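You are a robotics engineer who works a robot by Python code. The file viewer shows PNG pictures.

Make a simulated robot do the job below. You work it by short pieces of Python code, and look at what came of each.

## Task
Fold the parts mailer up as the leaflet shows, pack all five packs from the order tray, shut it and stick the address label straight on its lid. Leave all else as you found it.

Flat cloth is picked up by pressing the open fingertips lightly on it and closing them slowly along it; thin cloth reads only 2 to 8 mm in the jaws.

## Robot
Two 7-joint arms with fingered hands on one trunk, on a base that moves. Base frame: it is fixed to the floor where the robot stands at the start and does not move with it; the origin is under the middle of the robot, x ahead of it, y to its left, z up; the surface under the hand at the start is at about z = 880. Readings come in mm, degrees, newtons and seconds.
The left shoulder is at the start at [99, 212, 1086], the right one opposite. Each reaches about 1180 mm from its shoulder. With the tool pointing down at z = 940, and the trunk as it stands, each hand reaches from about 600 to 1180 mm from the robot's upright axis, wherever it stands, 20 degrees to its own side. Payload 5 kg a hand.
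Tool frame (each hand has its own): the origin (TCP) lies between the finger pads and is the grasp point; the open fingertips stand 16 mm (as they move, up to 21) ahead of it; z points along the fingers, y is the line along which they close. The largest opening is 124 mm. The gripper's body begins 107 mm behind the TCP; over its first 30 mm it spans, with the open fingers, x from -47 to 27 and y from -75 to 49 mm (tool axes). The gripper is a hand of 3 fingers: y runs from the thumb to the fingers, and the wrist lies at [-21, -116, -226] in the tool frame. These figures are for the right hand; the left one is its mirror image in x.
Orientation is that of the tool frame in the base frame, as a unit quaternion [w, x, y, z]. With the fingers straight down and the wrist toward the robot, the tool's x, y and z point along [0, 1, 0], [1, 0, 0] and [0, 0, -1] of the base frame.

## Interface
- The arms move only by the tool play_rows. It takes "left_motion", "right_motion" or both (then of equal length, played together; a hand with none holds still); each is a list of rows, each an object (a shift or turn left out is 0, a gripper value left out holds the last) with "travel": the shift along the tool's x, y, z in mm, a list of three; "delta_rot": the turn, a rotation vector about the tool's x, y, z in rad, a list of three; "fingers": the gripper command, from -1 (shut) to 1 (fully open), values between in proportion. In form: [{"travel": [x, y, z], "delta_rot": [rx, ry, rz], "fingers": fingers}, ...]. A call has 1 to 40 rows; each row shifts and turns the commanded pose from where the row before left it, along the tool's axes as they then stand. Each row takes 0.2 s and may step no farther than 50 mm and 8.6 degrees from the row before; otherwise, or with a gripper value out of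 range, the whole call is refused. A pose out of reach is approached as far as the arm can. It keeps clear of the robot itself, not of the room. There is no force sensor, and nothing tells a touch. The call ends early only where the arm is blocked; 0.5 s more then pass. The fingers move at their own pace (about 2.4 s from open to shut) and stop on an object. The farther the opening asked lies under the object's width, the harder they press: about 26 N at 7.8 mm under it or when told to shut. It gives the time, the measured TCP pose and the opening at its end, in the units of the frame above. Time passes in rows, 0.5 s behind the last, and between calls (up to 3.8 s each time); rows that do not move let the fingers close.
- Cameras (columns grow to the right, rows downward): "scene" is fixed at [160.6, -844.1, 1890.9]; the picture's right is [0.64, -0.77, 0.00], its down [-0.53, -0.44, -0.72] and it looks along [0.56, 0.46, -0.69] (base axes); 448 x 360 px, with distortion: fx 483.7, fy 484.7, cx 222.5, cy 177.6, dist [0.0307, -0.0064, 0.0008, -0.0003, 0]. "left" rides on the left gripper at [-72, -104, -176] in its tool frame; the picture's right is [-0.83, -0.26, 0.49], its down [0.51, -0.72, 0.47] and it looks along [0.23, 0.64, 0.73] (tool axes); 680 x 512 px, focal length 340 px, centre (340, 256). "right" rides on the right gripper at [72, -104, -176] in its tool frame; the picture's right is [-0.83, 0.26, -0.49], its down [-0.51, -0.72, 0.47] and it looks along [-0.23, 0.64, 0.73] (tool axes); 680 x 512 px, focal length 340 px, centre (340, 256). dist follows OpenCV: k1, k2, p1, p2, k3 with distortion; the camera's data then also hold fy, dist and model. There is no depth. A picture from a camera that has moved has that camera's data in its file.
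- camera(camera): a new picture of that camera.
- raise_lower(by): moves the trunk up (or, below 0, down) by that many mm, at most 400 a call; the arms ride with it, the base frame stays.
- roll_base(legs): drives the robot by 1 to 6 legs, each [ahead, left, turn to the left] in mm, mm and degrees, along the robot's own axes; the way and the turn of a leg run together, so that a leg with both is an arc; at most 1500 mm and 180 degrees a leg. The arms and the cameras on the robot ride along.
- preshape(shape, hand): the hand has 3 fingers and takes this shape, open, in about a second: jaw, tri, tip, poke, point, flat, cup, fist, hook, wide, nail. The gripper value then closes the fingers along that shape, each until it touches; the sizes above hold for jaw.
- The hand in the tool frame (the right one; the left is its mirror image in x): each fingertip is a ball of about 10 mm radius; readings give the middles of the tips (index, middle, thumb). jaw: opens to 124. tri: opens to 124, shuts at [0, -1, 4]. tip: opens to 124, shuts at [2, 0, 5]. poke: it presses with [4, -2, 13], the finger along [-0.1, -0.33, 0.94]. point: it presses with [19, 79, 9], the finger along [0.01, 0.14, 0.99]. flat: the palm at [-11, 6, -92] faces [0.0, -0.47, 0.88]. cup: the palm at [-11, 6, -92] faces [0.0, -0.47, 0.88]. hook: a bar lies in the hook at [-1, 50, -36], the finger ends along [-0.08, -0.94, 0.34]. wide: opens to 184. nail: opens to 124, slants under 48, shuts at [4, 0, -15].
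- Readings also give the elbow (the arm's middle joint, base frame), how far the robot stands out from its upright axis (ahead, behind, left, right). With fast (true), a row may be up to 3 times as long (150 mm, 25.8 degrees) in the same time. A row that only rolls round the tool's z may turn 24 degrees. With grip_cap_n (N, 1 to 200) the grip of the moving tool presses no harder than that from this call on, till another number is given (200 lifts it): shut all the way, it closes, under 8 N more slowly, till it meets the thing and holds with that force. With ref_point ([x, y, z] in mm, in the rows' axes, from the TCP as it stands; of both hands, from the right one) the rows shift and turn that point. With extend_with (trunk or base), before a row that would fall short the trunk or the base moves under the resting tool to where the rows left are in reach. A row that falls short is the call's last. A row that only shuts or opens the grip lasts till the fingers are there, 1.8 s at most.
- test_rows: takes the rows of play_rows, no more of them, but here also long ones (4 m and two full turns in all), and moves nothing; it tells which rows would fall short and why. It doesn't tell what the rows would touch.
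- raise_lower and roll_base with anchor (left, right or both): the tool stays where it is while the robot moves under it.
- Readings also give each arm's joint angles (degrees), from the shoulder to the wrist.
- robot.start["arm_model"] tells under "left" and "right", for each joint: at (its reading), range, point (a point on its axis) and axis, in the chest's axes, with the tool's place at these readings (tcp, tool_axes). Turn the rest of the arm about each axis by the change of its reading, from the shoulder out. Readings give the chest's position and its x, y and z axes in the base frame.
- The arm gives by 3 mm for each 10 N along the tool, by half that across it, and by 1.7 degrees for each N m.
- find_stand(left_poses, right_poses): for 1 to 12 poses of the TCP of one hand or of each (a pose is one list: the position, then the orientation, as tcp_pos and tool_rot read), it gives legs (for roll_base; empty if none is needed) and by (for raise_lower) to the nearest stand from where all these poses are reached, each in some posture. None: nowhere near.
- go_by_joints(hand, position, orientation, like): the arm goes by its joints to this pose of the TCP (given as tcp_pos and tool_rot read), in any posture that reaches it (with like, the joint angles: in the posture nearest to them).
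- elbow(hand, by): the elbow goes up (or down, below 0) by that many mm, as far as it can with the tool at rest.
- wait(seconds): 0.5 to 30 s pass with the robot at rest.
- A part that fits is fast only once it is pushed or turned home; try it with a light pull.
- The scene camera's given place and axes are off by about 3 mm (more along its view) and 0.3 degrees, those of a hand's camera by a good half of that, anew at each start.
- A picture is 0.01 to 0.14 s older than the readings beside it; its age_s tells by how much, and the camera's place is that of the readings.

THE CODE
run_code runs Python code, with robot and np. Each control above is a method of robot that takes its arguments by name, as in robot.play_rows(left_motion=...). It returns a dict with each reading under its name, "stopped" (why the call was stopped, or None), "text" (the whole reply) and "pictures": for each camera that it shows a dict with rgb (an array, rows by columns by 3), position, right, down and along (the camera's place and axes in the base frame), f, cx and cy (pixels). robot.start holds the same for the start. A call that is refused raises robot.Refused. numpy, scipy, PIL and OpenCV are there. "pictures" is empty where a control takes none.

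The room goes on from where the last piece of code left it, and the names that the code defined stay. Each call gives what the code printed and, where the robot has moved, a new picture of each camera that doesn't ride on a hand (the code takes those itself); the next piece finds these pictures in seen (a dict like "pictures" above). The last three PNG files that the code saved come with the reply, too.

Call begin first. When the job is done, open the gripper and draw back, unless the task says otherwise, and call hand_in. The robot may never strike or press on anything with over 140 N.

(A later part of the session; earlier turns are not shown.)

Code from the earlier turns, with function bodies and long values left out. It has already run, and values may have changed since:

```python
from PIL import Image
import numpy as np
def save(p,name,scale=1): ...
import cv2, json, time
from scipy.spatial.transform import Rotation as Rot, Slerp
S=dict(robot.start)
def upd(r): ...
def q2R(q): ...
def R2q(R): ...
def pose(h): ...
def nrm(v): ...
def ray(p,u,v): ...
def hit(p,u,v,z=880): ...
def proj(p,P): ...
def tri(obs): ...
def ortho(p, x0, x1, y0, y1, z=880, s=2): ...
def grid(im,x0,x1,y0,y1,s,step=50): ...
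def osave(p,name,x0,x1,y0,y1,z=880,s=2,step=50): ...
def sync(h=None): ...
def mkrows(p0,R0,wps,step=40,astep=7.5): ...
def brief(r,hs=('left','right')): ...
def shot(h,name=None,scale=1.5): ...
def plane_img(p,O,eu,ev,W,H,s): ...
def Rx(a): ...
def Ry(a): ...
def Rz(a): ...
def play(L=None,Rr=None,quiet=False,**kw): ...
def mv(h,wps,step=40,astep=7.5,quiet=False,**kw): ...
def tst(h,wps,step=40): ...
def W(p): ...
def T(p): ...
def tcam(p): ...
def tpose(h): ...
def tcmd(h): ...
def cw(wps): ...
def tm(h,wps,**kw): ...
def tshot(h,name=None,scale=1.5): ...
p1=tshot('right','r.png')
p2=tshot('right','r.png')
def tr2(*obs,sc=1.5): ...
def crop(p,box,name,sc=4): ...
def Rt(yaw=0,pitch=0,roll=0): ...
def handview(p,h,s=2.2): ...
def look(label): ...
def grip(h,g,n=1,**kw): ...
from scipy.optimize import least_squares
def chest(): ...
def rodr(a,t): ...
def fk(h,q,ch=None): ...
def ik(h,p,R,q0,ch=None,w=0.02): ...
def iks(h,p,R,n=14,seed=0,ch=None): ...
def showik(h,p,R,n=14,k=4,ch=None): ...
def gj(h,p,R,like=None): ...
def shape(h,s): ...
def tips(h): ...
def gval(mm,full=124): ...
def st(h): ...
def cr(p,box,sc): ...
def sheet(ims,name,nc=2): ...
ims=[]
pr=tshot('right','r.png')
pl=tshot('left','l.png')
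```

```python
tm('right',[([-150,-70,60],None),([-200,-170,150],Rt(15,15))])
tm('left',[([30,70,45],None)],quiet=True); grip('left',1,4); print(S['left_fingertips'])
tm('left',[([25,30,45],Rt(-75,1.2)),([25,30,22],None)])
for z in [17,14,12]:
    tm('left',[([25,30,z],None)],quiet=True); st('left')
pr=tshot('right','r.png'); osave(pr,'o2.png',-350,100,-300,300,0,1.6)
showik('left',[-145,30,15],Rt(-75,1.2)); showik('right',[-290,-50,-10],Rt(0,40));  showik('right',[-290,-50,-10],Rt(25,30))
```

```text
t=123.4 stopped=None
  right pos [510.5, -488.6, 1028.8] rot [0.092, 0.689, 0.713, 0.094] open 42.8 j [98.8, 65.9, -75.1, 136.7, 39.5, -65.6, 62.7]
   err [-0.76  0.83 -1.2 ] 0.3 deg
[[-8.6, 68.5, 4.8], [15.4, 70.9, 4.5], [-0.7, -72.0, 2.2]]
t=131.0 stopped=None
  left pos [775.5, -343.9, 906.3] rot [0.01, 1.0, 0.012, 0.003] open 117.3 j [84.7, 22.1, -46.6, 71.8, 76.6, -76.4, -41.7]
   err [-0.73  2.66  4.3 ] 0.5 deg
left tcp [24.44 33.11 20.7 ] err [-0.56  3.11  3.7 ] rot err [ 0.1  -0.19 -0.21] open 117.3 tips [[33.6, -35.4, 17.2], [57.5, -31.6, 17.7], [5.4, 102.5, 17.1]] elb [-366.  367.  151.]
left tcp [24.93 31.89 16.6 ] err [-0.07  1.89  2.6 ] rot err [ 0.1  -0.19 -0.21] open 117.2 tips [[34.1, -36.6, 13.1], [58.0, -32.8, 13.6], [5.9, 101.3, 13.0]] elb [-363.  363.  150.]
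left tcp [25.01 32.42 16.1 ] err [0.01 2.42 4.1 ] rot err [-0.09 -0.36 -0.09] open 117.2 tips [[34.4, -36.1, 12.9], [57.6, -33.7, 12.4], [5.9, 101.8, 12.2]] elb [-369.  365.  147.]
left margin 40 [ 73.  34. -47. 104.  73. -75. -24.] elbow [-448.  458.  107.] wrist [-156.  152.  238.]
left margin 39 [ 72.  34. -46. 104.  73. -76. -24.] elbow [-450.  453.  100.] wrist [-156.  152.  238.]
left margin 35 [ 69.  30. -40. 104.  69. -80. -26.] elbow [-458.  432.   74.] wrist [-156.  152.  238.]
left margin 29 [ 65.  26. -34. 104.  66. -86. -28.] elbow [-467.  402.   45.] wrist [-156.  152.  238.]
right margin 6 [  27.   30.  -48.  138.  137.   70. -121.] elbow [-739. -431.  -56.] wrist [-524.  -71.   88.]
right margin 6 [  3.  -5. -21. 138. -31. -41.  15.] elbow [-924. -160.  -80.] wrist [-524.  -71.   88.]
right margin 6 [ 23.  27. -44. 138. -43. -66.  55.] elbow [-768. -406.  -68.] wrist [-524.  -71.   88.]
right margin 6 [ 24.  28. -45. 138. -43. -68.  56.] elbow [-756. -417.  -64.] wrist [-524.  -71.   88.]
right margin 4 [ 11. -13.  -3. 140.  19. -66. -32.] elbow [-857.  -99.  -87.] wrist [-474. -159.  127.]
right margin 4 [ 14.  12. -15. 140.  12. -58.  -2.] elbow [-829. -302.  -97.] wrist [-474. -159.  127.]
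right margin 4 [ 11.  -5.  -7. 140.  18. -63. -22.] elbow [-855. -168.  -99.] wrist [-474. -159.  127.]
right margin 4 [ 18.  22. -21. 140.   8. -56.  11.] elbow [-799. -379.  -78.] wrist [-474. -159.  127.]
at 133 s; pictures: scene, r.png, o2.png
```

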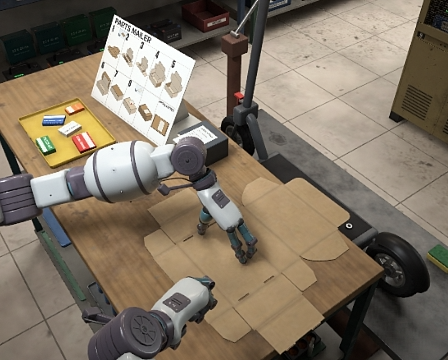

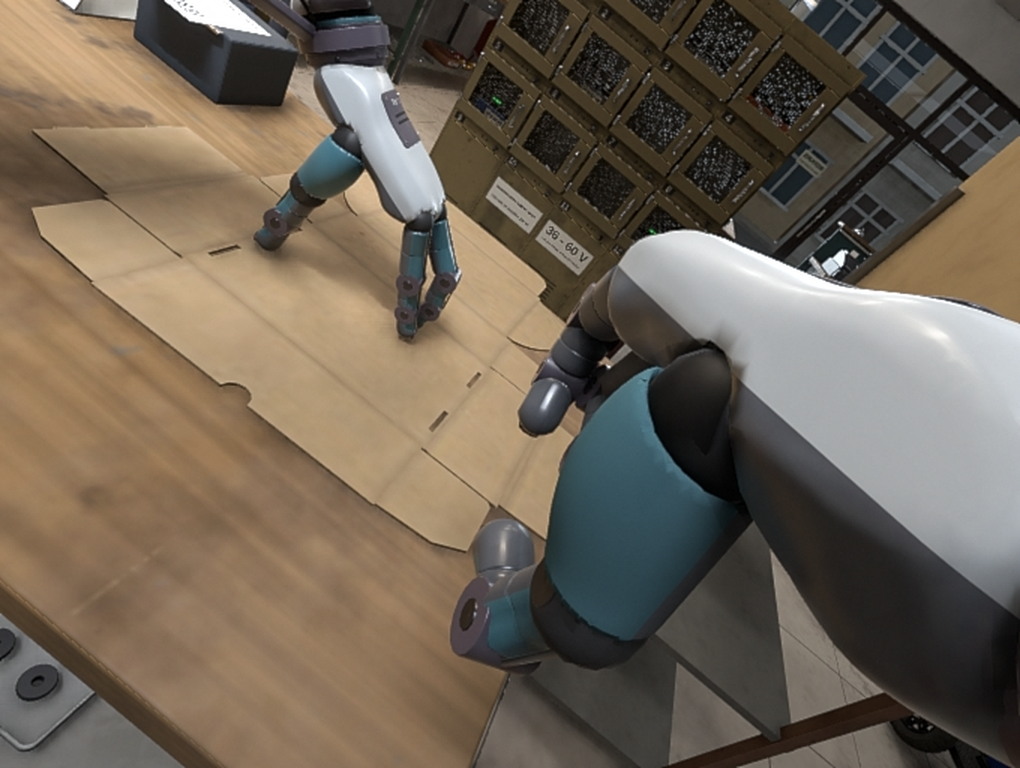

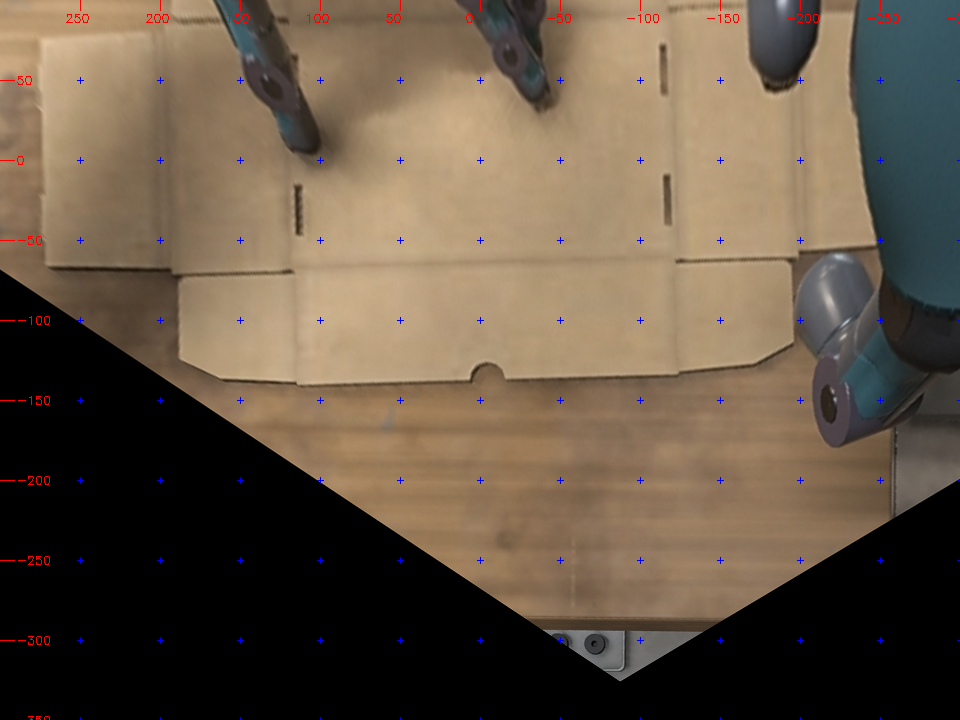

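```python
tm('right',[([-230,-200,150],Rt(15,15))],quiet=True)
tm('left',[([25,30,11],None),([-25,35,11],Rt(-76.8,1.2))],step=12); st('left')
pr=tshot('right'); osave(pr,'o1.png',-350,100,-300,300,2,1.6)
```

```text
t=138.1 stopped=None
  left pos [729.7, -327.7, 896.4] rot [0.013, 1.0, 0.0, 0.006] open 112.8 j [80.4, 26.0, -46.0, 81.7, 76.3, -76.5, -38.9]
   err [0.98 2.49 5.4 ] 0.8 deg
left tcp [-24.62  37.65  16.4 ] err [0.38 2.65 5.4 ] rot err [-0.12 -0.74  0.11] open 112.8 tips [[-17.2, -31.1, 13.3], [8.3, -29.8, 14.0], [-42.3, 102.5, 11.1]] elb [-390.  398.  129.]
at 138 s; pictures: scene, o1.png
```

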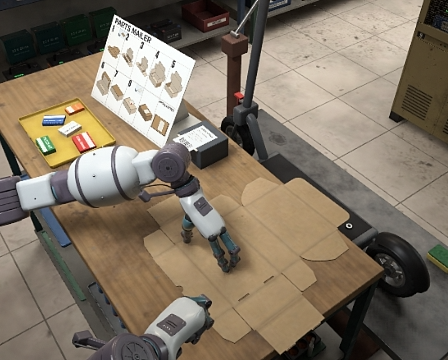

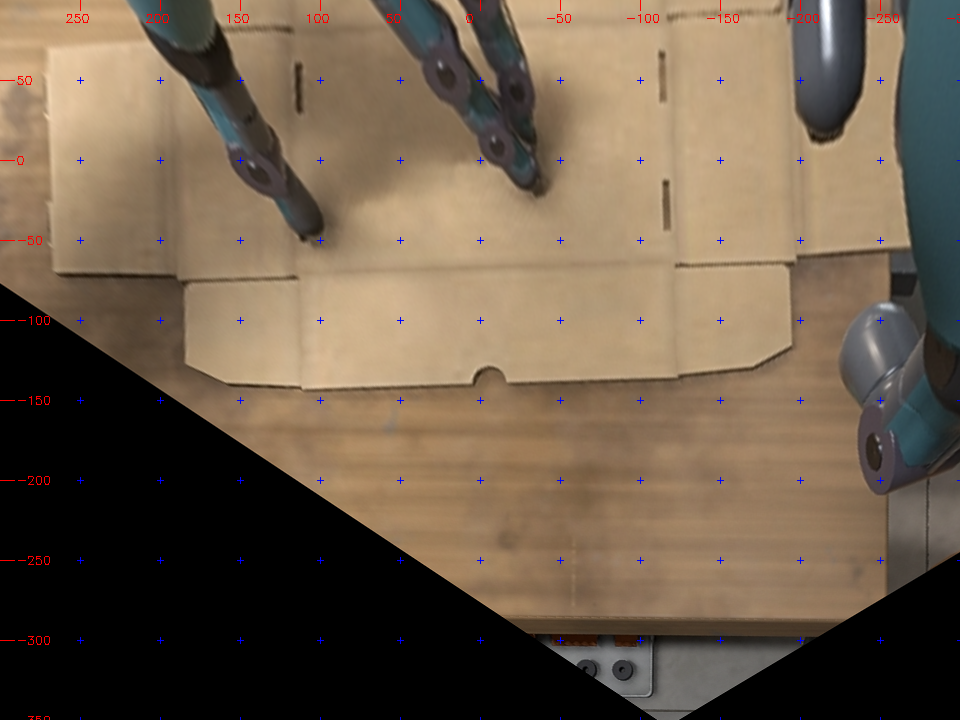

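```python
tm('left',[([-25,35,50],None)],quiet=True)
shape('left','wide'); print(S['left_fingertips'])
tm('left',[([30,0,30],Rt(-85,0)),([30,0,0],None)])
for z in [-5,-8,-10]:
    tm('left',[([30,0,z],None)],quiet=True); st('left')
pr=tshot('right','r.png')
```

```text
[[-9.5, 100.2, -20.0], [15.6, 98.9, -15.1], [1.5, -102.8, -18.8]]
t=143.5 stopped=None
  left pos [777.2, -375.6, 882.2] rot [0.001, 0.997, -0.071, 0.003] open 183.7 j [86.9, 16.7, -48.7, 62.6, 79.3, -78.8, -53.6]
   err [3.  1.3 2.2] 0.4 deg
left tcp [31.07  1.59 -2.6 ] err [1.07 1.59 2.4 ] rot err [-0.06 -0.36  0.15] open 183.7 tips [[31.0, -99.8, 17.1], [55.9, -97.9, 16.1], [21.4, 104.1, 16.8]] elb [-348.  323.  155.]
left tcp [31.31  1.44 -5.3 ] err [1.31 1.44 2.7 ] rot err [-0.17 -0.38  0.15] open 183.7 tips [[31.2, -99.9, 14.6], [56.1, -98.0, 13.6], [21.6, 104.0, 13.9]] elb [-347.  323.  158.]
left tcp [31.54  2.21 -6.  ] err [1.54 2.21 4.  ] rot err [-0.4  -0.41  0.04] open 183.7 tips [[31.2, -99.1, 14.3], [56.4, -97.8, 14.0], [22.1, 104.8, 12.8]] elb [-350.  325.  158.]
at 145 s; pictures: scene, r.png
```

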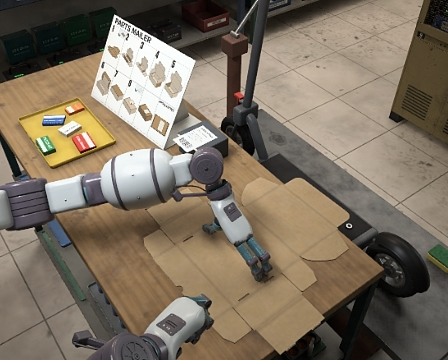

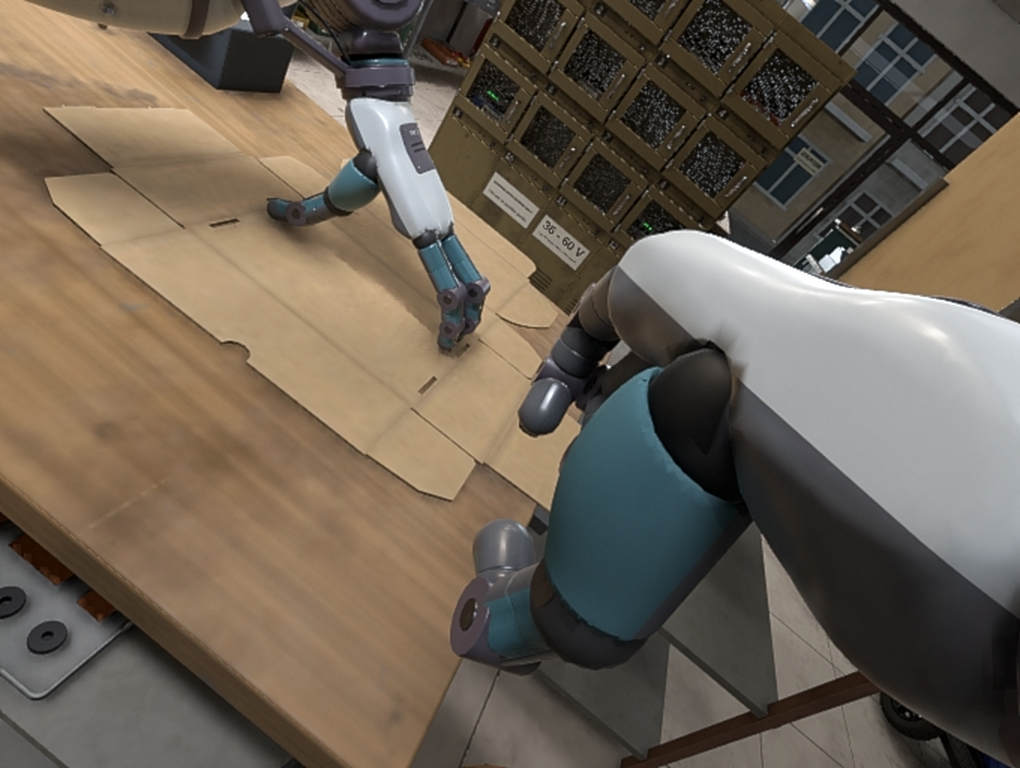

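```python
tm('left',[([30,0,-11],None),([5,2,-11],Rt(-86,0))],step=8); st('left')
pr=tshot('right'); osave(pr,'o1.png',-350,100,-300,300,2,1.6)
```

```text
t=147.0 stopped=None
  left pos [752.3, -365.7, 873.5] rot [0.005, 0.997, -0.08, 0.004] open 184.0 j [84.0, 19.1, -48.3, 68.7, 79.1, -78.7, -52.1]
   err [1.97 3.5  4.5 ] 0.7 deg
left tcp [ 6.11  5.86 -6.5 ] err [1.11 3.86 4.5 ] rot err [-0.5  -0.54  0.12] open 184.0 tips [[4.1, -95.4, 14.0], [28.4, -93.5, 13.5], [-1.8, 108.6, 12.1]] elb [-360.  341.  141.]
at 147 s; pictures: scene, o1.png
```

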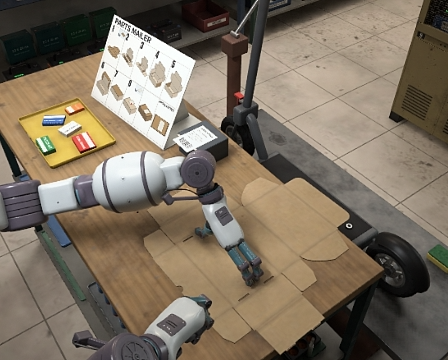

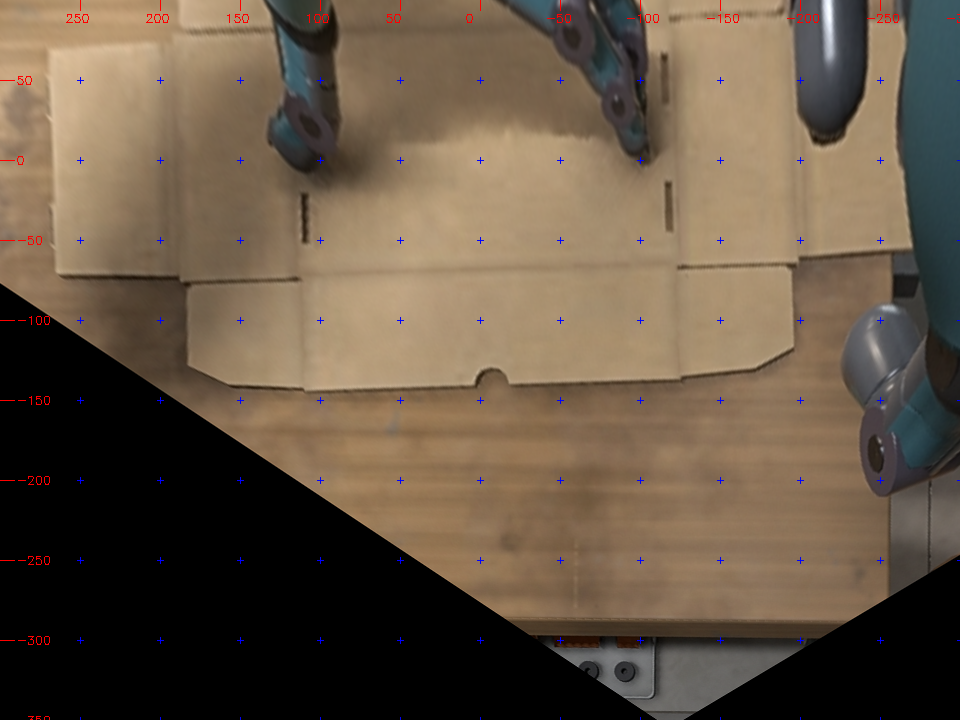

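```python
def at(tp,pos,R): return np.array(pos,float)-R@np.array(tp,float)
tm('left',[([6,5,50],None)],quiet=True)
shape('left','flat'); ft=np.array(S['left_fingertips']); print(ft)
Rf=Rt(-45,12,0)
for roll in(-8,-6,0,6,8): print(roll,(Rt(-45,12,roll)@ft.T)[2])
```

```text
[[-15.9 116.3 -27.8]
 [ 15.2 130.8 -24.3]
 [-66.6  61.2 -57.2]]
-8 [53.27 48.66 77.2 ]
-6 [52.85 49.28 75.18]
0 [51.37 50.96 68.67]
6 [49.6  52.39 61.56]
8 [48.94 52.8  59.06]
at 149 s; pictures: scene
```

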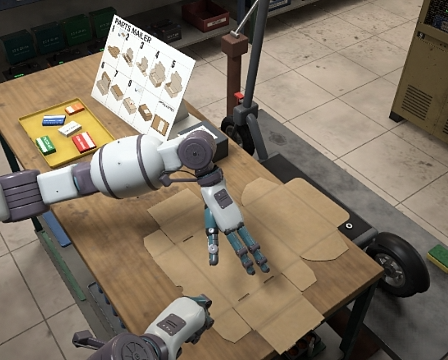

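```python
FT=ft[:2].mean(0); Rf=Rt(-50,8,2)
tm('left',[(at(FT,[40,0,60],Rf),Rf),(at(FT,[40,0,20],Rf),Rf)])
for z in [13,10,8,6]:
    tm('left',[(at(FT,[40,0,z],Rf),None)],quiet=True); st('left')
tm('left',[(at(FT,[10,0,6],Rf),None)],quiet=True,step=8); st('left')
pr=tshot('right'); osave(pr,'o1.png',-350,100,-300,300,2,1.6)
```

```text
t=150.6 stopped=None
  left pos [735.3, -267.7, 859.3] rot [0.062, 0.97, 0.231, 0.034] open 119.0 j [68.5, 34.8, -41.8, 95.6, 59.6, -61.7, -12.6]
   err [3.59 4.87 2.26] 0.2 deg
left tcp [-34.51  96.45 -27.  ] err [0.84 4.69 2.96] rot err [ 0.2   0.09 -0.18] open 119.0 tips [[25.4, -1.9, 19.2], [57.7, 8.3, 14.3], [-36.0, 15.7, 37.7]] elb [-472.  463.   83.]
left tcp [-34.35  96.18 -31.1 ] err [1.   4.42 1.86] rot err [ 0.14 -0.06 -0.04] open 119.0 tips [[25.6, -2.0, 15.3], [56.8, 9.0, 11.4], [-35.8, 15.5, 33.7]] elb [-474.  466.   82.]
left tcp [-34.92  96.86 -32.7 ] err [0.43 5.11 2.26] rot err [-0.07 -0.42 -0.04] open 119.0 tips [[24.8, -1.1, 14.5], [56.4, 8.8, 11.9], [-36.8, 16.4, 32.4]] elb [-475.  462.   79.]
left tcp [-36.05  94.24 -32.4 ] err [-0.69  2.48  4.56] rot err [-0.17 -0.47 -0.04] open 119.0 tips [[23.6, -3.7, 15.0], [57.0, 6.6, 12.7], [-38.0, 13.9, 32.8]] elb [-475.  466.   80.]
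left tcp [-65.99  95.27 -33.5 ] err [-0.64  3.52  3.46] rot err [-0.23 -0.36  0.06] open 119.0 tips [[-6.1, -2.5, 13.9], [25.4, 9.6, 10.6], [-67.6, 15.0, 31.8]] elb [-494.  480.   74.]
at 155 s; pictures: scene, o1.png
```

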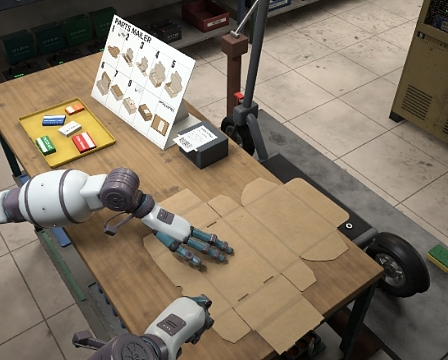

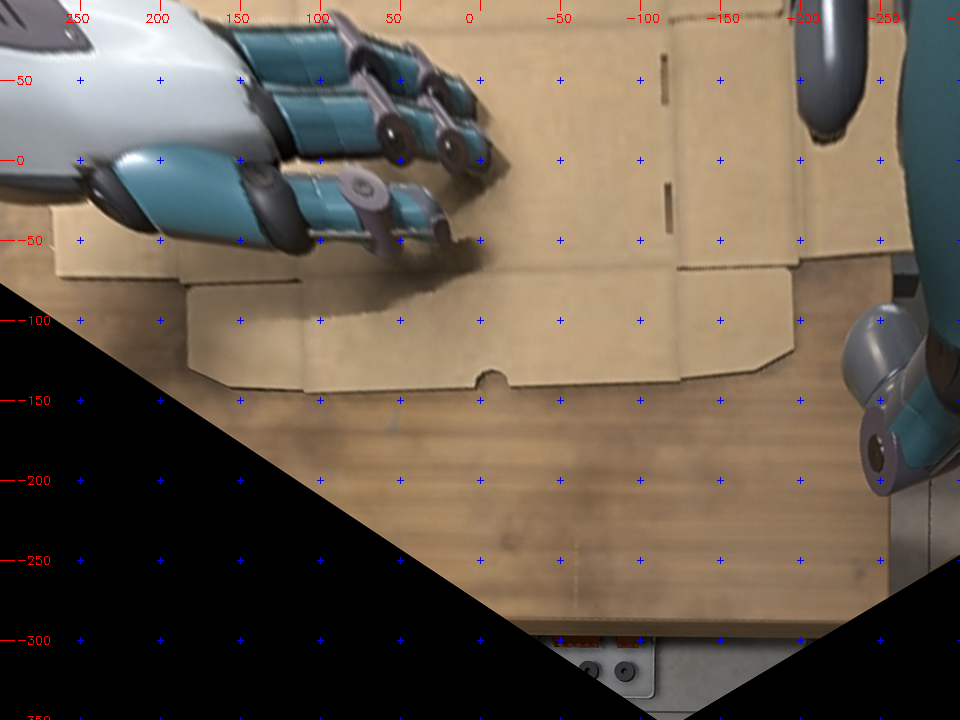

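```python
U=77.;V=119.
def mir(P): return [(u,-v) for u,v in P]
def miu(P): return [(-u,v) for u,v in P]
ear=[(79,117),(79,185),(83,189),(132,189),(145,165),(148,117)]
wing=[(152,110),(153,120),(160,134),(176,150),(214,173),(269,173),(293,110)]
outer=[(-78,119),(78,119),(78,193),(-78,193)]; strip=[(-74,193),(74,193),(74,200),(-74,200)]
inner=[(-73.5,200),(73.5,200),(71,270.5),(54,270.5),(54,273.5),(26,273.5),(26,270.5),(-26,270.5),(-26,273.5),(-54,273.5),(-54,270.5),(-71,270.5)]
# name: (parent, polygon, hinge point, hinge axis)
PN={'base':(None,[(-U,-V),(U,-V),(U,V),(-U,V)],None,None),
'F':('base',[(-77,-117),(-150,-117),(-150,-10),(-143,-7),(-140,0),(-143,7),(-150,10),(-150,117),(-77,117)],(-77,0),(0,1)),
'B':('base',[(77,-117),(150.5,-117),(150.5,117),(77,117)],(77,0),(0,-1)),
'eFL':('F',miu(ear),(0,117),(1,0)),'eFR':('F',mir(miu(ear)),(0,-117),(-1,0)),
'eBL':('B',ear,(0,117),(1,0)),'eBR':('B',mir(ear),(0,-117),(-1,0)),
'lid':('B',[(150.5,-110),(300,-110),(300,110),(150.5,110)],(150.5,0),(0,-1)),
'tuck':('lid',[(300,-104.5),(346,-104.5),(360,-99),(366,-85),(366,85),(360,99),(346,104.5),(300,104.5)],(300,0),(0,-1)),
'wL':('lid',wing,(0,110),(1,0)),'wR':('lid',mir(wing),(0,-110),(-1,0)),
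'oL':('base',outer,(0,119),(1,0)),'sL':('oL',strip,(0,193),(1,0)),'iL':('sL',inner,(0,200),(1,0)),
'oR':('base',mir(outer),(0,-119),(-1,0)),'sR':('oR',mir(strip),(0,-193),(-1,0)),'iR':('sR',mir(inner),(0,-200),(-1,0))}
SLOTS=[[(su*24.5,sv*110.8),(su*56,sv*110.8),(su*56,sv*115.2),(su*24.5,sv*115.2)] for su in(1,-1) for sv in(1,-1)]
BX=dict(a=5.5,b=-2.5,yaw=-0.8,z=2.0,tx=0,ty=0,**{k:0. for k in PN if k!='base'})
def ptf(n,B):
    par,poly,hp,ax=PN[n]
    if par is None: return Rz(B['yaw'])@Ry(B['ty'])@Rx(B['tx']),np.array([B['a'],B['b'],B['z']])
    R,t=ptf(par,B); Ri=rodr(np.array([ax[0],ax[1],0.]),np.radians(B[n])); h=np.array([hp[0],hp[1],0.])
    return R@Ri,t+R@(h-Ri@h)
def bp(n,u,v,w=0,B=None):
    R,t=ptf(n,B or BX); return R@np.array([u,v,w],float)+t
def overlay(p,name=None,B=None,sc=1.5,box=None,only=None,pts=()):
    B=B or BX
    im=np.array(Image.fromarray(np.asarray(p['rgb']).astype(np.uint8)).resize((int(p['rgb'].shape[1]*sc),int(p['rgb'].shape[0]*sc)),Image.LANCZOS))
    def dr(P,c):
        P=np.array(P)
        for i in range(len(P)):
            Q=np.linspace(P[i],P[(i+1)%len(P)],8); ok=((Q-p['position'])@p['along'])>30; uv=(proj(p,Q)+.5)*sc-.5
            for j in range(7):
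                if ok[j] and ok[j+1] and np.abs(uv[j:j+2]).max()<1e4: cv2.line(im,tuple((uv[j]*8).astype(int)),tuple((uv[j+1]*8).astype(int)),c,1,cv2.LINE_AA,3)
    for n in PN:
        if only and n not in only: continue
        c=(255,0,0) if n in('base','lid') else (0,0,255) if n[0] in 'ew' else (0,160,0)
        dr([bp(n,u,v,0,B) for u,v in PN[n][1]],c)
    for s in SLOTS: dr([bp('base',u,v,0,B) for u,v in s],(255,0,255))
    for q in pts:
        uv=(proj(p,q)[0]+.5)*sc-.5; cv2.drawMarker(im,tuple(uv.astype(int)),(255,255,0),cv2.MARKER_CROSS,10,1)
    if box: im=im[int(box[1]*sc):int(box[3]*sc),int(box[0]*sc):int(box[2]*sc)]
    if name: Image.fromarray(im).save(name)
    return im
def fit(obs,free,sc=1.5,apply=True):
    """obs: (cam,panel,u,v,px,py)"""
    def f(x):
        B=dict(BX); B.update(zip(free,x))
        return np.concatenate([((proj(c,bp(n,u,v,0,B))[0]+.5)*sc-.5)-[px,py] for c,n,u,v,px,py in obs])
    s=least_squares(f,[BX[k] for k in free])
    print({k:round(float(x),1) for k,x in zip(free,s.x)},'res',np.round(s.fun.reshape(-1,2)).tolist())
    if apply: BX.update(zip(free,[float(x) for x in s.x]))
overlay(p1,'c1.png',sc=2);overlay(p2,'c2.png',sc=2)
```

```text
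at 155 s; pictures: c1.png, c2.png
```

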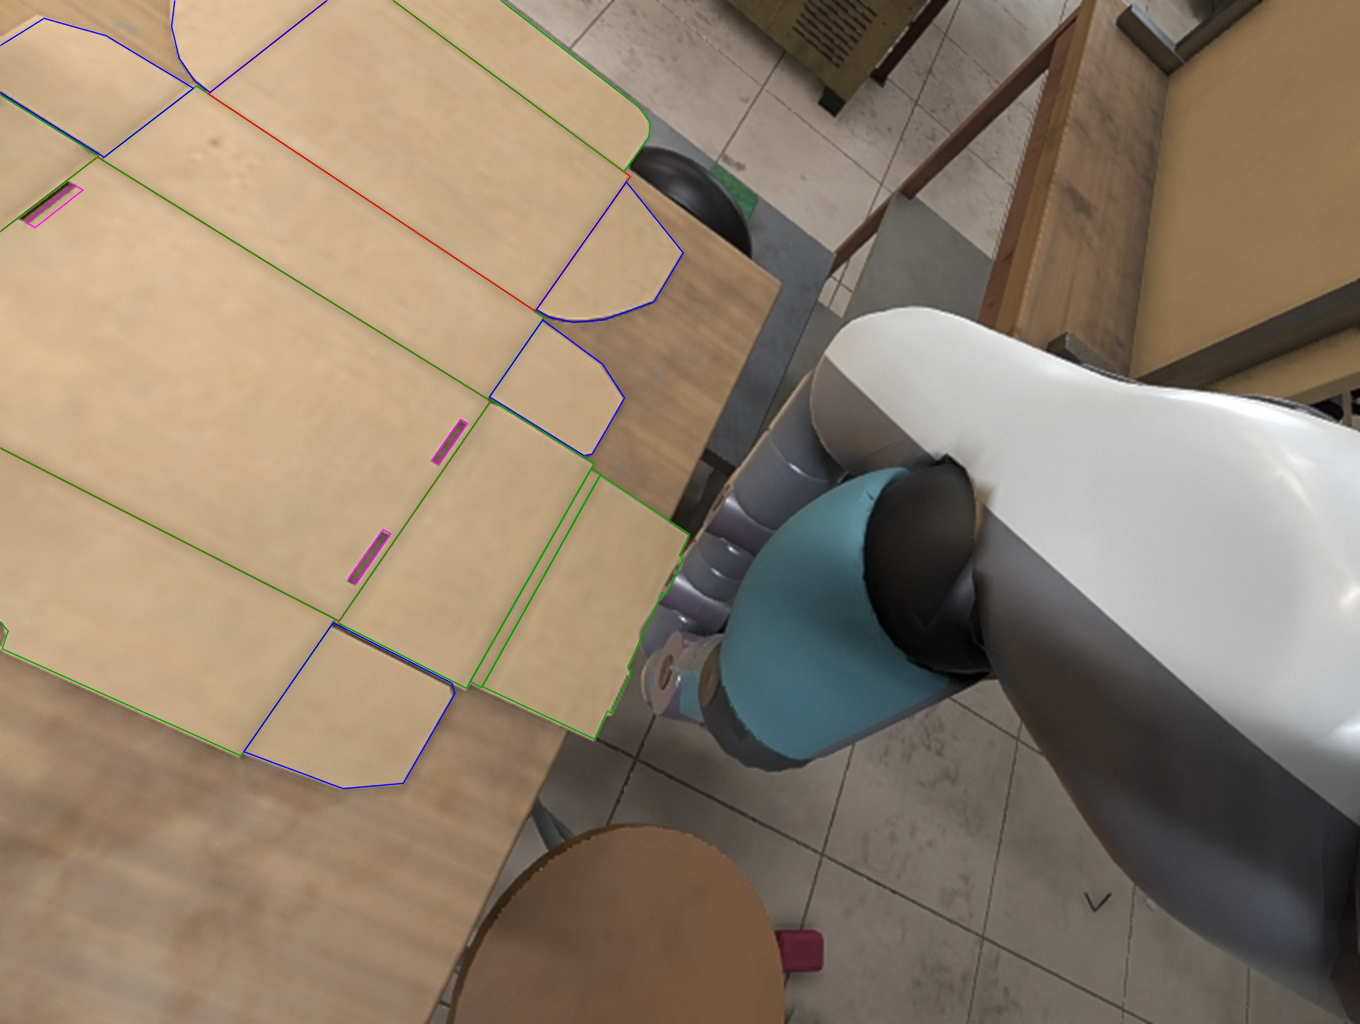

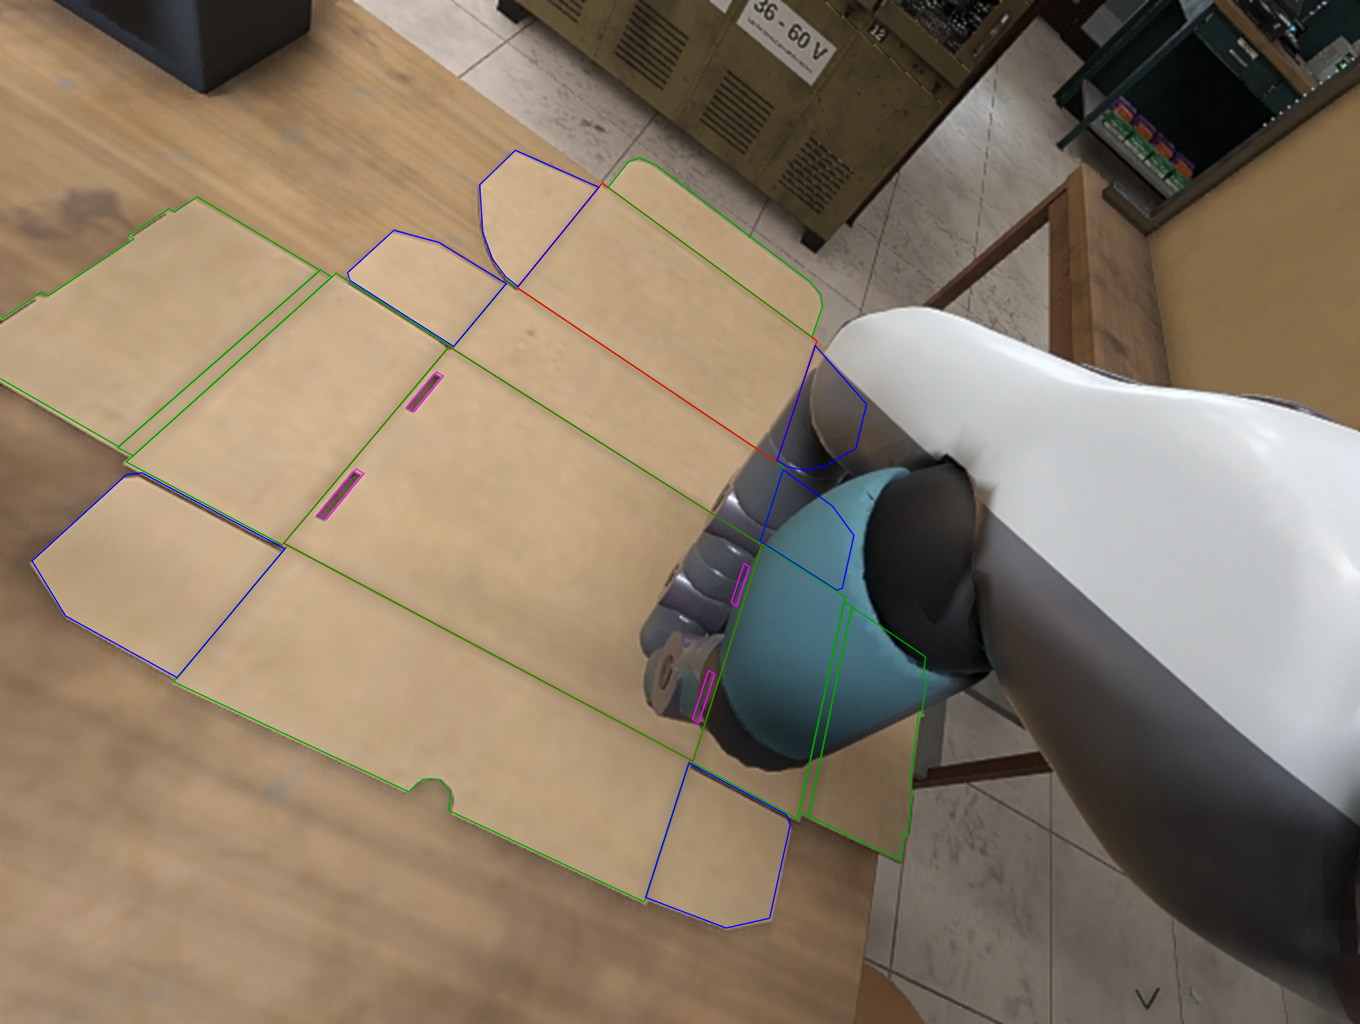

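```python
tm('left',[(at(FT,[10,0,90],Rf),None)],quiet=True)
tm('right',[([-80,-220,170],Rt(30,25))],quiet=True)
tm('left',[(at(FT,[-110,20,110],Rf),None)],quiet=True)
r=upd(robot.roll_base(legs=[[170,0,0]])); brief(r); sync(); print(T(list(S['robot x, y, heading'][:2])+[880]),S['robot x, y, heading'],chest()[0],S['stands out'])
BX.update(a=11,b=-5,yaw=1.8)
pr=tshot('right'); overlay(pr,'c1.png')
ps=tcam(robot.camera(camera='scene')['pictures']['scene']); overlay(ps,'c2.png',sc=3)
```

```text
t=160.6 stopped=None
  left pos [755.5, -258.3, 951.2] rot [0.065, 0.971, 0.229, 0.034] open 119.0 j [62.6, 47.1, -36.5, 122.9, 59.9, -68.9, 3.2]
  right pos [781.0, -605.0, 1049.6] rot [0.131, 0.584, 0.782, 0.174] open 42.8 j [100.2, 68.2, -77.0, 117.4, 53.7, -33.8, 34.5]
[-664.93    3.01    0.  ] [98.6, -214.1, -13.6] [-615.41    0.03  379.8 ] [804.0, 260.0, 642.0, 728.0]
at 161 s; pictures: scene, c1.png, c2.png
```

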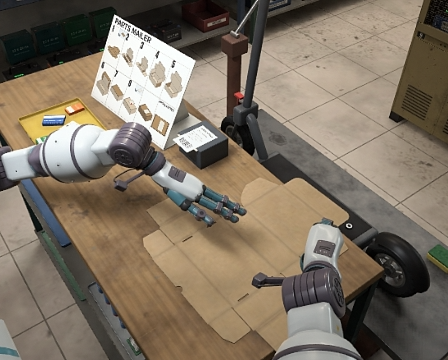

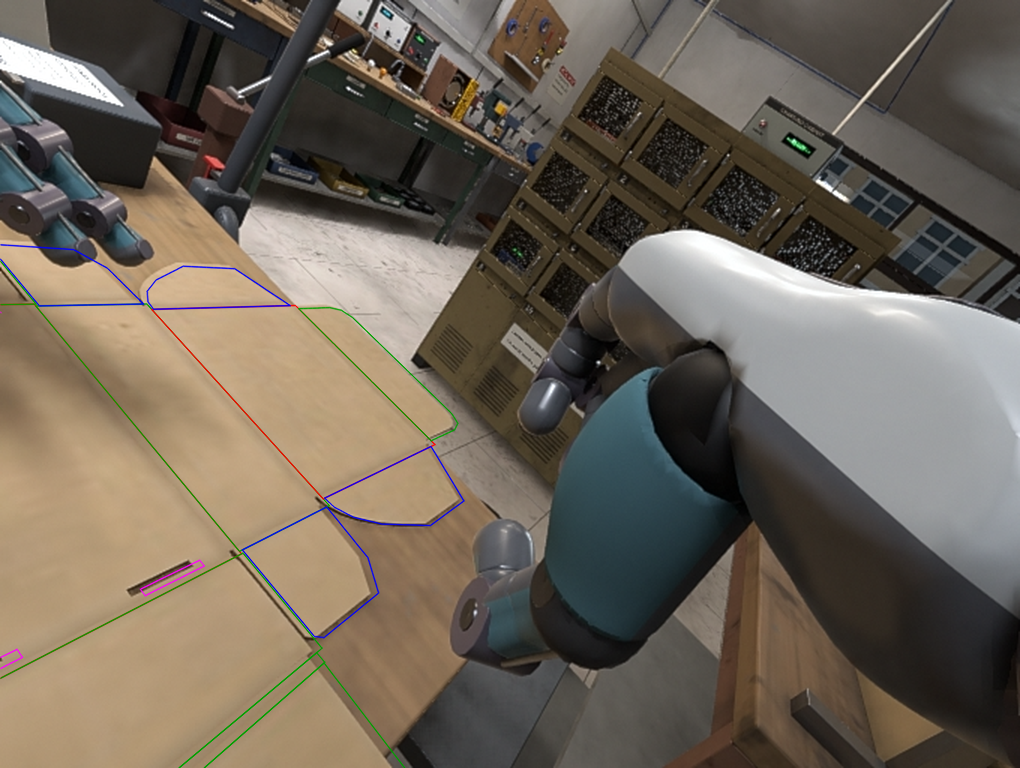

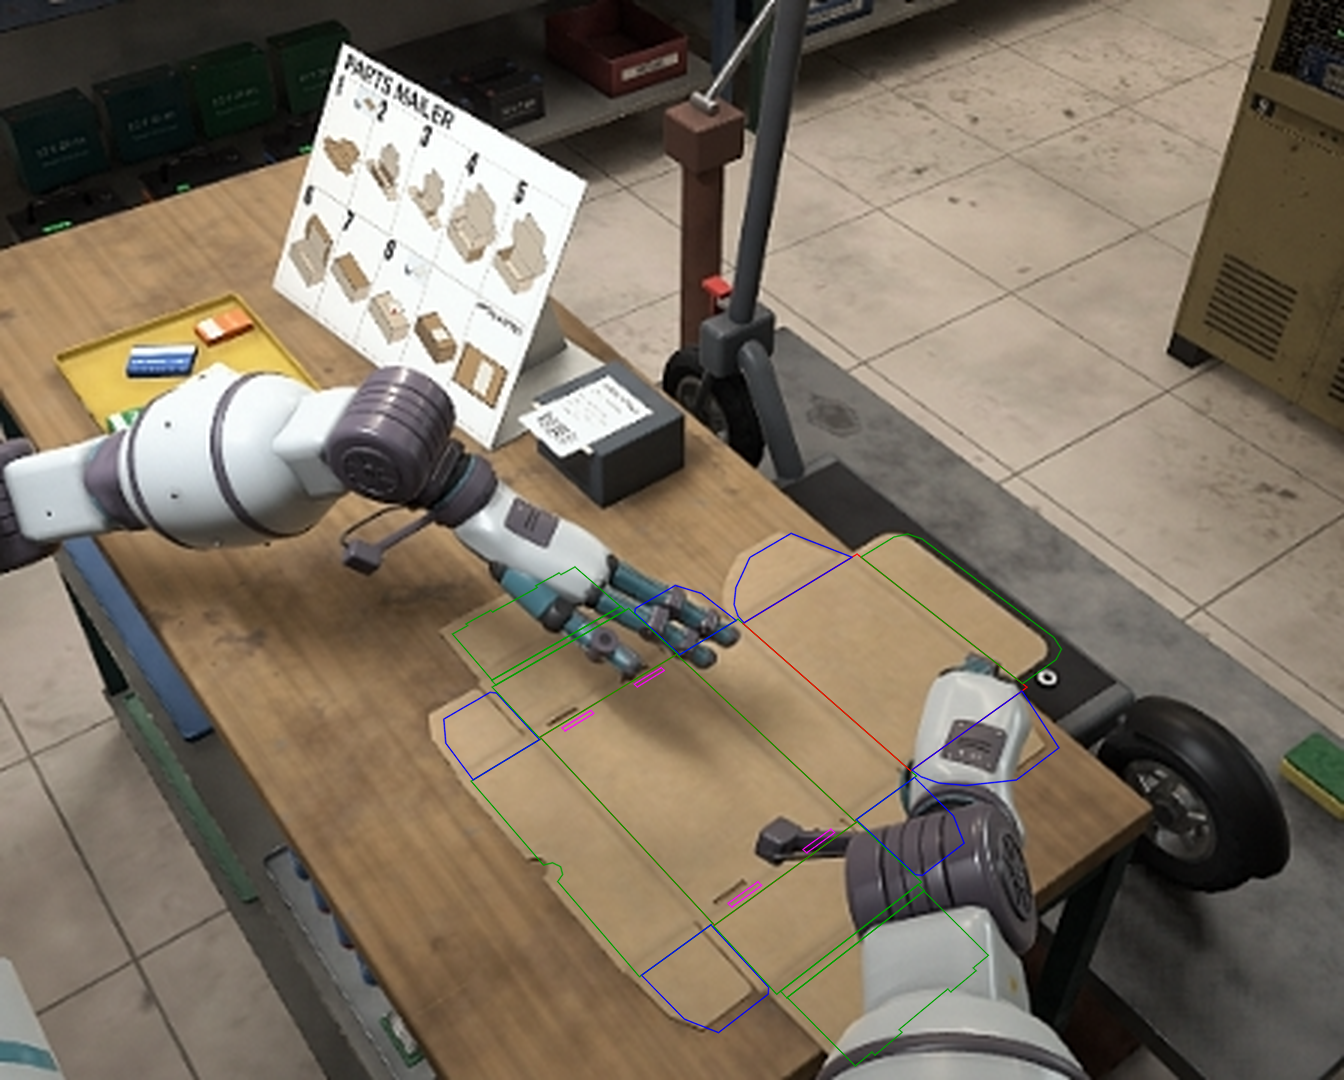

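```python
B0=dict(BX); B0.update(a=5.5,b=-2.5,yaw=-0.8)
ps0=tcam(robot.start['pictures']['scene'])
M=np.array([ps0['right'],ps0['down'],ps0['along']]); u_,s_,v_=np.linalg.svd(M); M=u_@v_
ob=[((-40,-113),(720,898)),((40,-113),(798,848)),((71,-270.5),(960,968)),((-71,-270.5),(820,1076)),((269,-173),(1047,763)),((269,173),(790,538)),((71,270.5),(569,564)),((-132,-189),(684,1035))]
def mk(x):
    c=dict(ps0); MM=M@Rot.from_rotvec(x[:3]).as_matrix(); c['right'],c['down'],c['along']=MM; c['position']=ps0['position']+x[3:]; return c
def f(x): return np.r_[np.concatenate([(proj(mk(x),bp('base',*uv,0,B0))[0]+.5)*3-.5-px for uv,px in ob]),x[3:]*0.5]
s=least_squares(f,np.zeros(6)); print(s.x,np.round(s.fun,1)); SC=mk(s.x)
def sshot(name=None,sc=3):
    c=dict(SC); c['rgb']=robot.camera(camera='scene')['pictures']['scene']['rgb']
    if name: save(c,name,sc)
    return c
fit([(pr,'base',56,-113,190,564),(pr,'base',24.5,-113,131,591),(pr,'wR',269,-173,459,497),(pr,'eBR',132,-189,372,591),(pr,'wL',152,110,146,307),(pr,'wR',152,-110,318,498)],['a','b','yaw'])
overlay(sshot(),'c2.png',sc=3)
TH_T=np.array([4.1,-32.4,-16.9])
def lidpose(th):
    B=dict(BX); B['B']=th
    P=bp('tuck',335,-90,-12.5,B)
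    lag=min(35,th*0.6); yaw=60+30*min(1,th/50)
    R=Rz(BX['yaw'])@Ry(-(th-lag))@Rt(yaw,42)
    return at(TH_T,P,R),R
def chk(h,wps,q=None,pr_=True):
    q=np.array(S[h+'_joint angles']) if q is None else q; ch=chest()
    for w in wps:
        q,e=ik(h,np.array(w[0]),w[1],q,ch); J=fk(h,q,ch)[2]
        if pr_: print(np.round(w[0]),'e %.1f'%e,np.round(q),'elb',np.round(J[3]),'wr',np.round(J[5]))
    return q
p,R=lidpose(0)
chk('right',[(p+[0,-50,120],R),(p+[0,-50,0],R)]+[lidpose(t) for t in range(0,131,15)])
```

```text
[ 0.    0.01  0.    1.14  0.43 -1.11] [ 0.1 -0.2 -0.8 -0.5  1.1  1.4 -0.2 -1.1 -1.2  0.2 -1.1 -0.2  1.5  0.   0.6  0.4  0.6  0.2 -0.6]
{'a': 6.7, 'b': -2.4, 'yaw': 2.0} res [[2.0, -2.0], [-0.0, 1.0], [-0.0, 2.0], [-1.0, 1.0], [-1.0, -0.0], [-1.0, -1.0]]
[ 365. -102.  119.] e 0.0 [ 90.  17. -31.  38. 109. -60. -76.] elb [-170. -334.  193.] wr [ 272. -321.  209.]
[ 365. -102.   -1.] e 0.1 [ 92.  10. -27.  14. 113. -64. -98.] elb [-152. -277.  208.] wr [ 272. -321.   89.]
[365. -52.  -1.] e 0.0 [ 89.   8. -29.  21. 111. -59. -93.] elb [-160. -267.  184.] wr [ 272. -271.   89.]
[353. -49.  67.] e 0.0 [ 92.   9. -29.  23. 112. -68. -96.] elb [-152. -276.  208.] wr [ 287. -280.  150.]
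[324. -48. 131.] e 0.0 [ 92.  13. -30.  34. 112. -74. -95.] elb [-157. -302.  208.] wr [ 286. -285.  214.]
[280. -48. 186.] e 0.0 [ 91.  16. -31.  46. 113. -80. -93.] elb [-166. -332.  201.] wr [ 268. -286.  275.]
[225. -50. 229.] e 0.0 [ 86.  22. -29.  64. 113. -78. -89.] elb [-194. -375.  172.] wr [ 215. -287.  320.]
[162. -52. 258.] e 0.0 [ 78.  27. -25.  84. 111. -72. -93.] elb [-239. -416.  128.] wr [ 128. -290.  340.]
[ 93. -54. 269.] e 0.0 [  69.   31.  -20.  100.  109.  -67. -100.] elb [-292. -446.   86.] wr [  39. -293.  338.]
[ 24. -56. 261.] e 0.0 [  58.   33.  -15.  114.  107.  -63. -110.] elb [-355. -463.   43.] wr [ -46. -296.  312.]
[-41. -59. 237.] e 0.0 [  45.   32.   -9.  124.  106.  -61. -126.] elb [-433. -463.   -3.] wr [-121. -298.  266.]
at 161 s; pictures: c2.png
```

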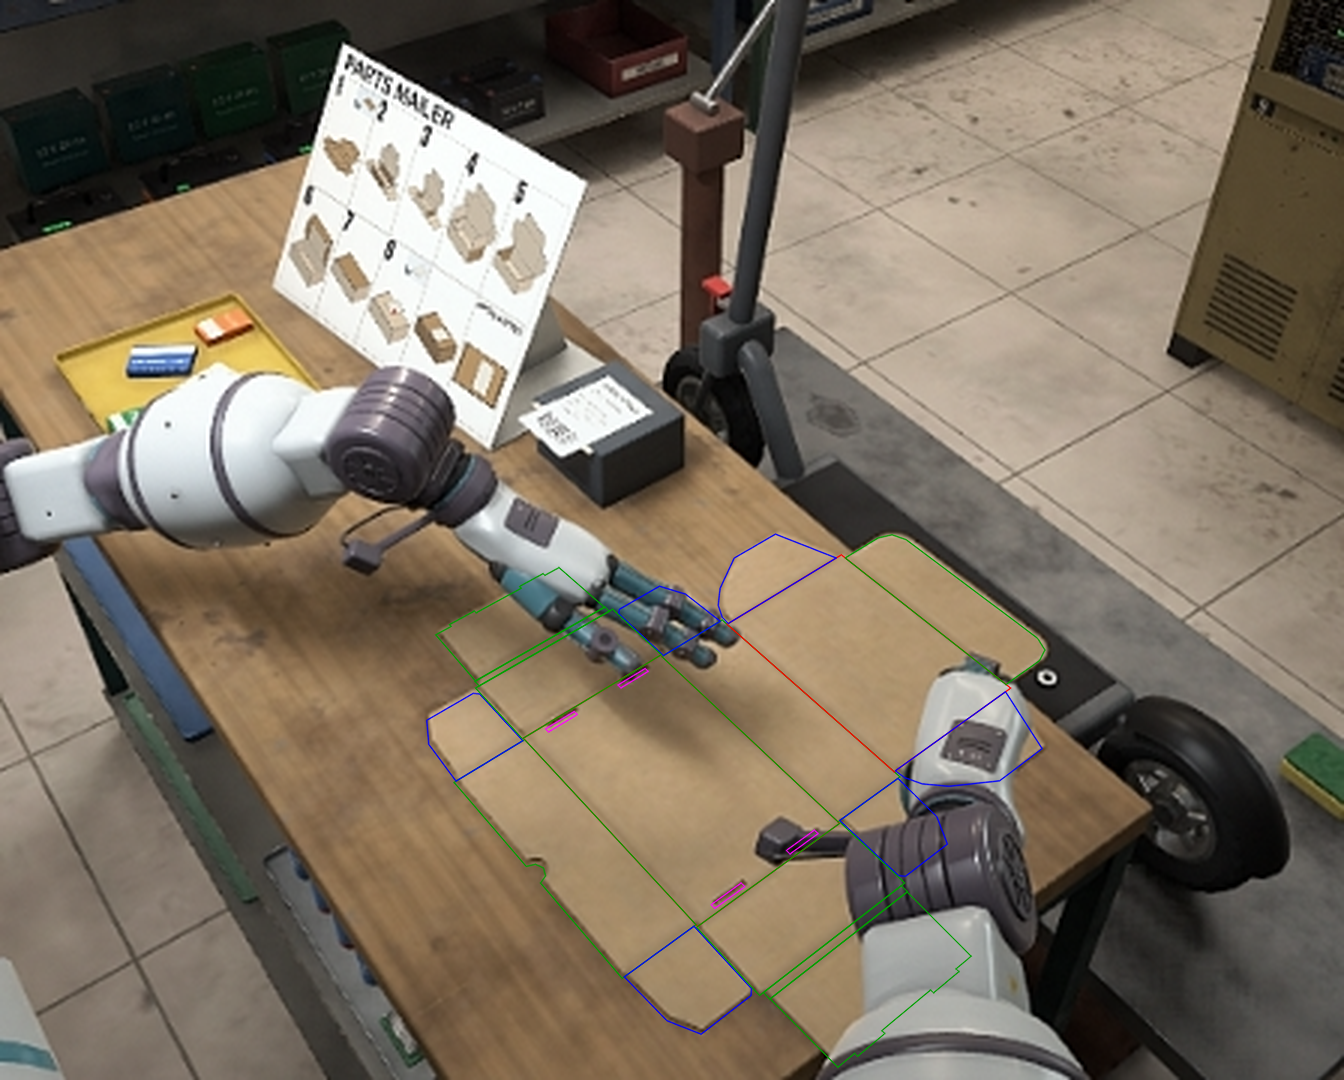

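```python
def lidpose(th):
    B=dict(BX); B['B']=th
    P=bp('tuck',337,-90,-13,B)
    lag=min(35,th*0.6); yaw=68+22*min(1,th/50); pitch=33+9*min(1,th/50)
    R=Rz(BX['yaw'])@Ry(-(th-lag))@Rt(yaw,pitch)
    return at(TH_T,P,R),R
Rf=Rt(-55,0,0)
tm('left',[(at(FT,[-20,-15,70],Rf),Rf)]); st('left')
r=upd(robot.elbow(hand='left',by=80)); st('left')
tm('left',[(at(FT,[-20,-15,16],Rf),Rf)],quiet=True); st('left')
tm('left',[(at(FT,[-20,-15,4],Rf),Rf)],quiet=True,step=4); st('left')
p,R=lidpose(0)
tst('right',cw([(p+[0,-32,100],R),(p+[0,-32,0],R)]))
tm('right',[(p+[0,-32,100],R),(p+[0,-32,35],R)]); st('right')
pr=tshot('right'); overlay(pr,'c1.png')
```

```text
t=161.6 stopped=None
  left pos [677.5, -265.3, 922.0] rot [0.0, 0.982, 0.19, 0.002] open 119.0 j [62.4, 46.4, -41.1, 128.6, 59.9, -76.4, 6.4]
   err [ 0.77 -0.23 -1.95] 0.3 deg
left tcp [-89.78  86.36  42.  ] err [ 0.8  -0.04 -1.95] rot err [ 0.09 -0.21  0.2 ] open 119.0 tips [[-34.2, -20.2, 72.9], [-1.3, -12.2, 66.9], [-91.5, 0.4, 99.6]] elb [-365.  539.  107.]
left tcp [-89.36  86.36  41.8 ] err [ 1.22 -0.05 -2.15] rot err [ 0.15 -0.06  0.2 ] open 119.0 tips [[-33.7, -20.2, 72.5], [-0.8, -12.2, 66.3], [-91.0, 0.3, 99.3]] elb [-345.  576.  184.]
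left tcp [-90.41  86.42 -12.1 ] err [ 0.17  0.01 -2.05] rot err [-0.01 -0.26  0.31] open 119.0 tips [[-34.7, -20.0, 19.1], [-1.7, -11.9, 13.0], [-92.1, 0.5, 45.6]] elb [-361.  577.  165.]
left tcp [-90.97  86.18 -21.6 ] err [-0.39 -0.22  0.45] rot err [-0.97 -1.19  0.2 ] open 119.0 tips [[-36.0, -19.8, 12.3], [-1.9, -14.1, 11.2], [-93.7, 1.3, 37.5]] elb [-363.  580.  161.]
right hand would fall short: row 9, 10, 11 (row 9: the arm is stretched; short by 21.0 mm and 0.0 degrees; the last pose is in reach with the trunk moved by -50.0 mm; with extend_with the robot looks for a place from which the rows are in reach)
right fingertips at the last pose, as now bent (base frame): [[1087.0, -515.0, 902.0], [1071.0, -568.0, 918.0], [1057.0, -560.0, 869.0]]
t=167.5 stopped=None
  right pos [1076.3, -530.2, 948.7] rot [0.083, 0.274, 0.919, 0.272] open 42.8 j [101.9, 8.2, -50.3, 9.5, 122.6, -69.6, -91.6]
   err [-3.43  1.19 41.23] 0.2 deg
right tcp [359.27 -79.69  68.7 ] err [-3.61  0.37 41.23] rot err [-0.04 -0.2   0.08] open 42.8 tips [[363.3, -61.7, 97.6], [359.0, -116.3, 115.2], [344.5, -111.8, 64.9]] elb [-130. -257.  278.]
at 168 s; pictures: scene, c1.png
```

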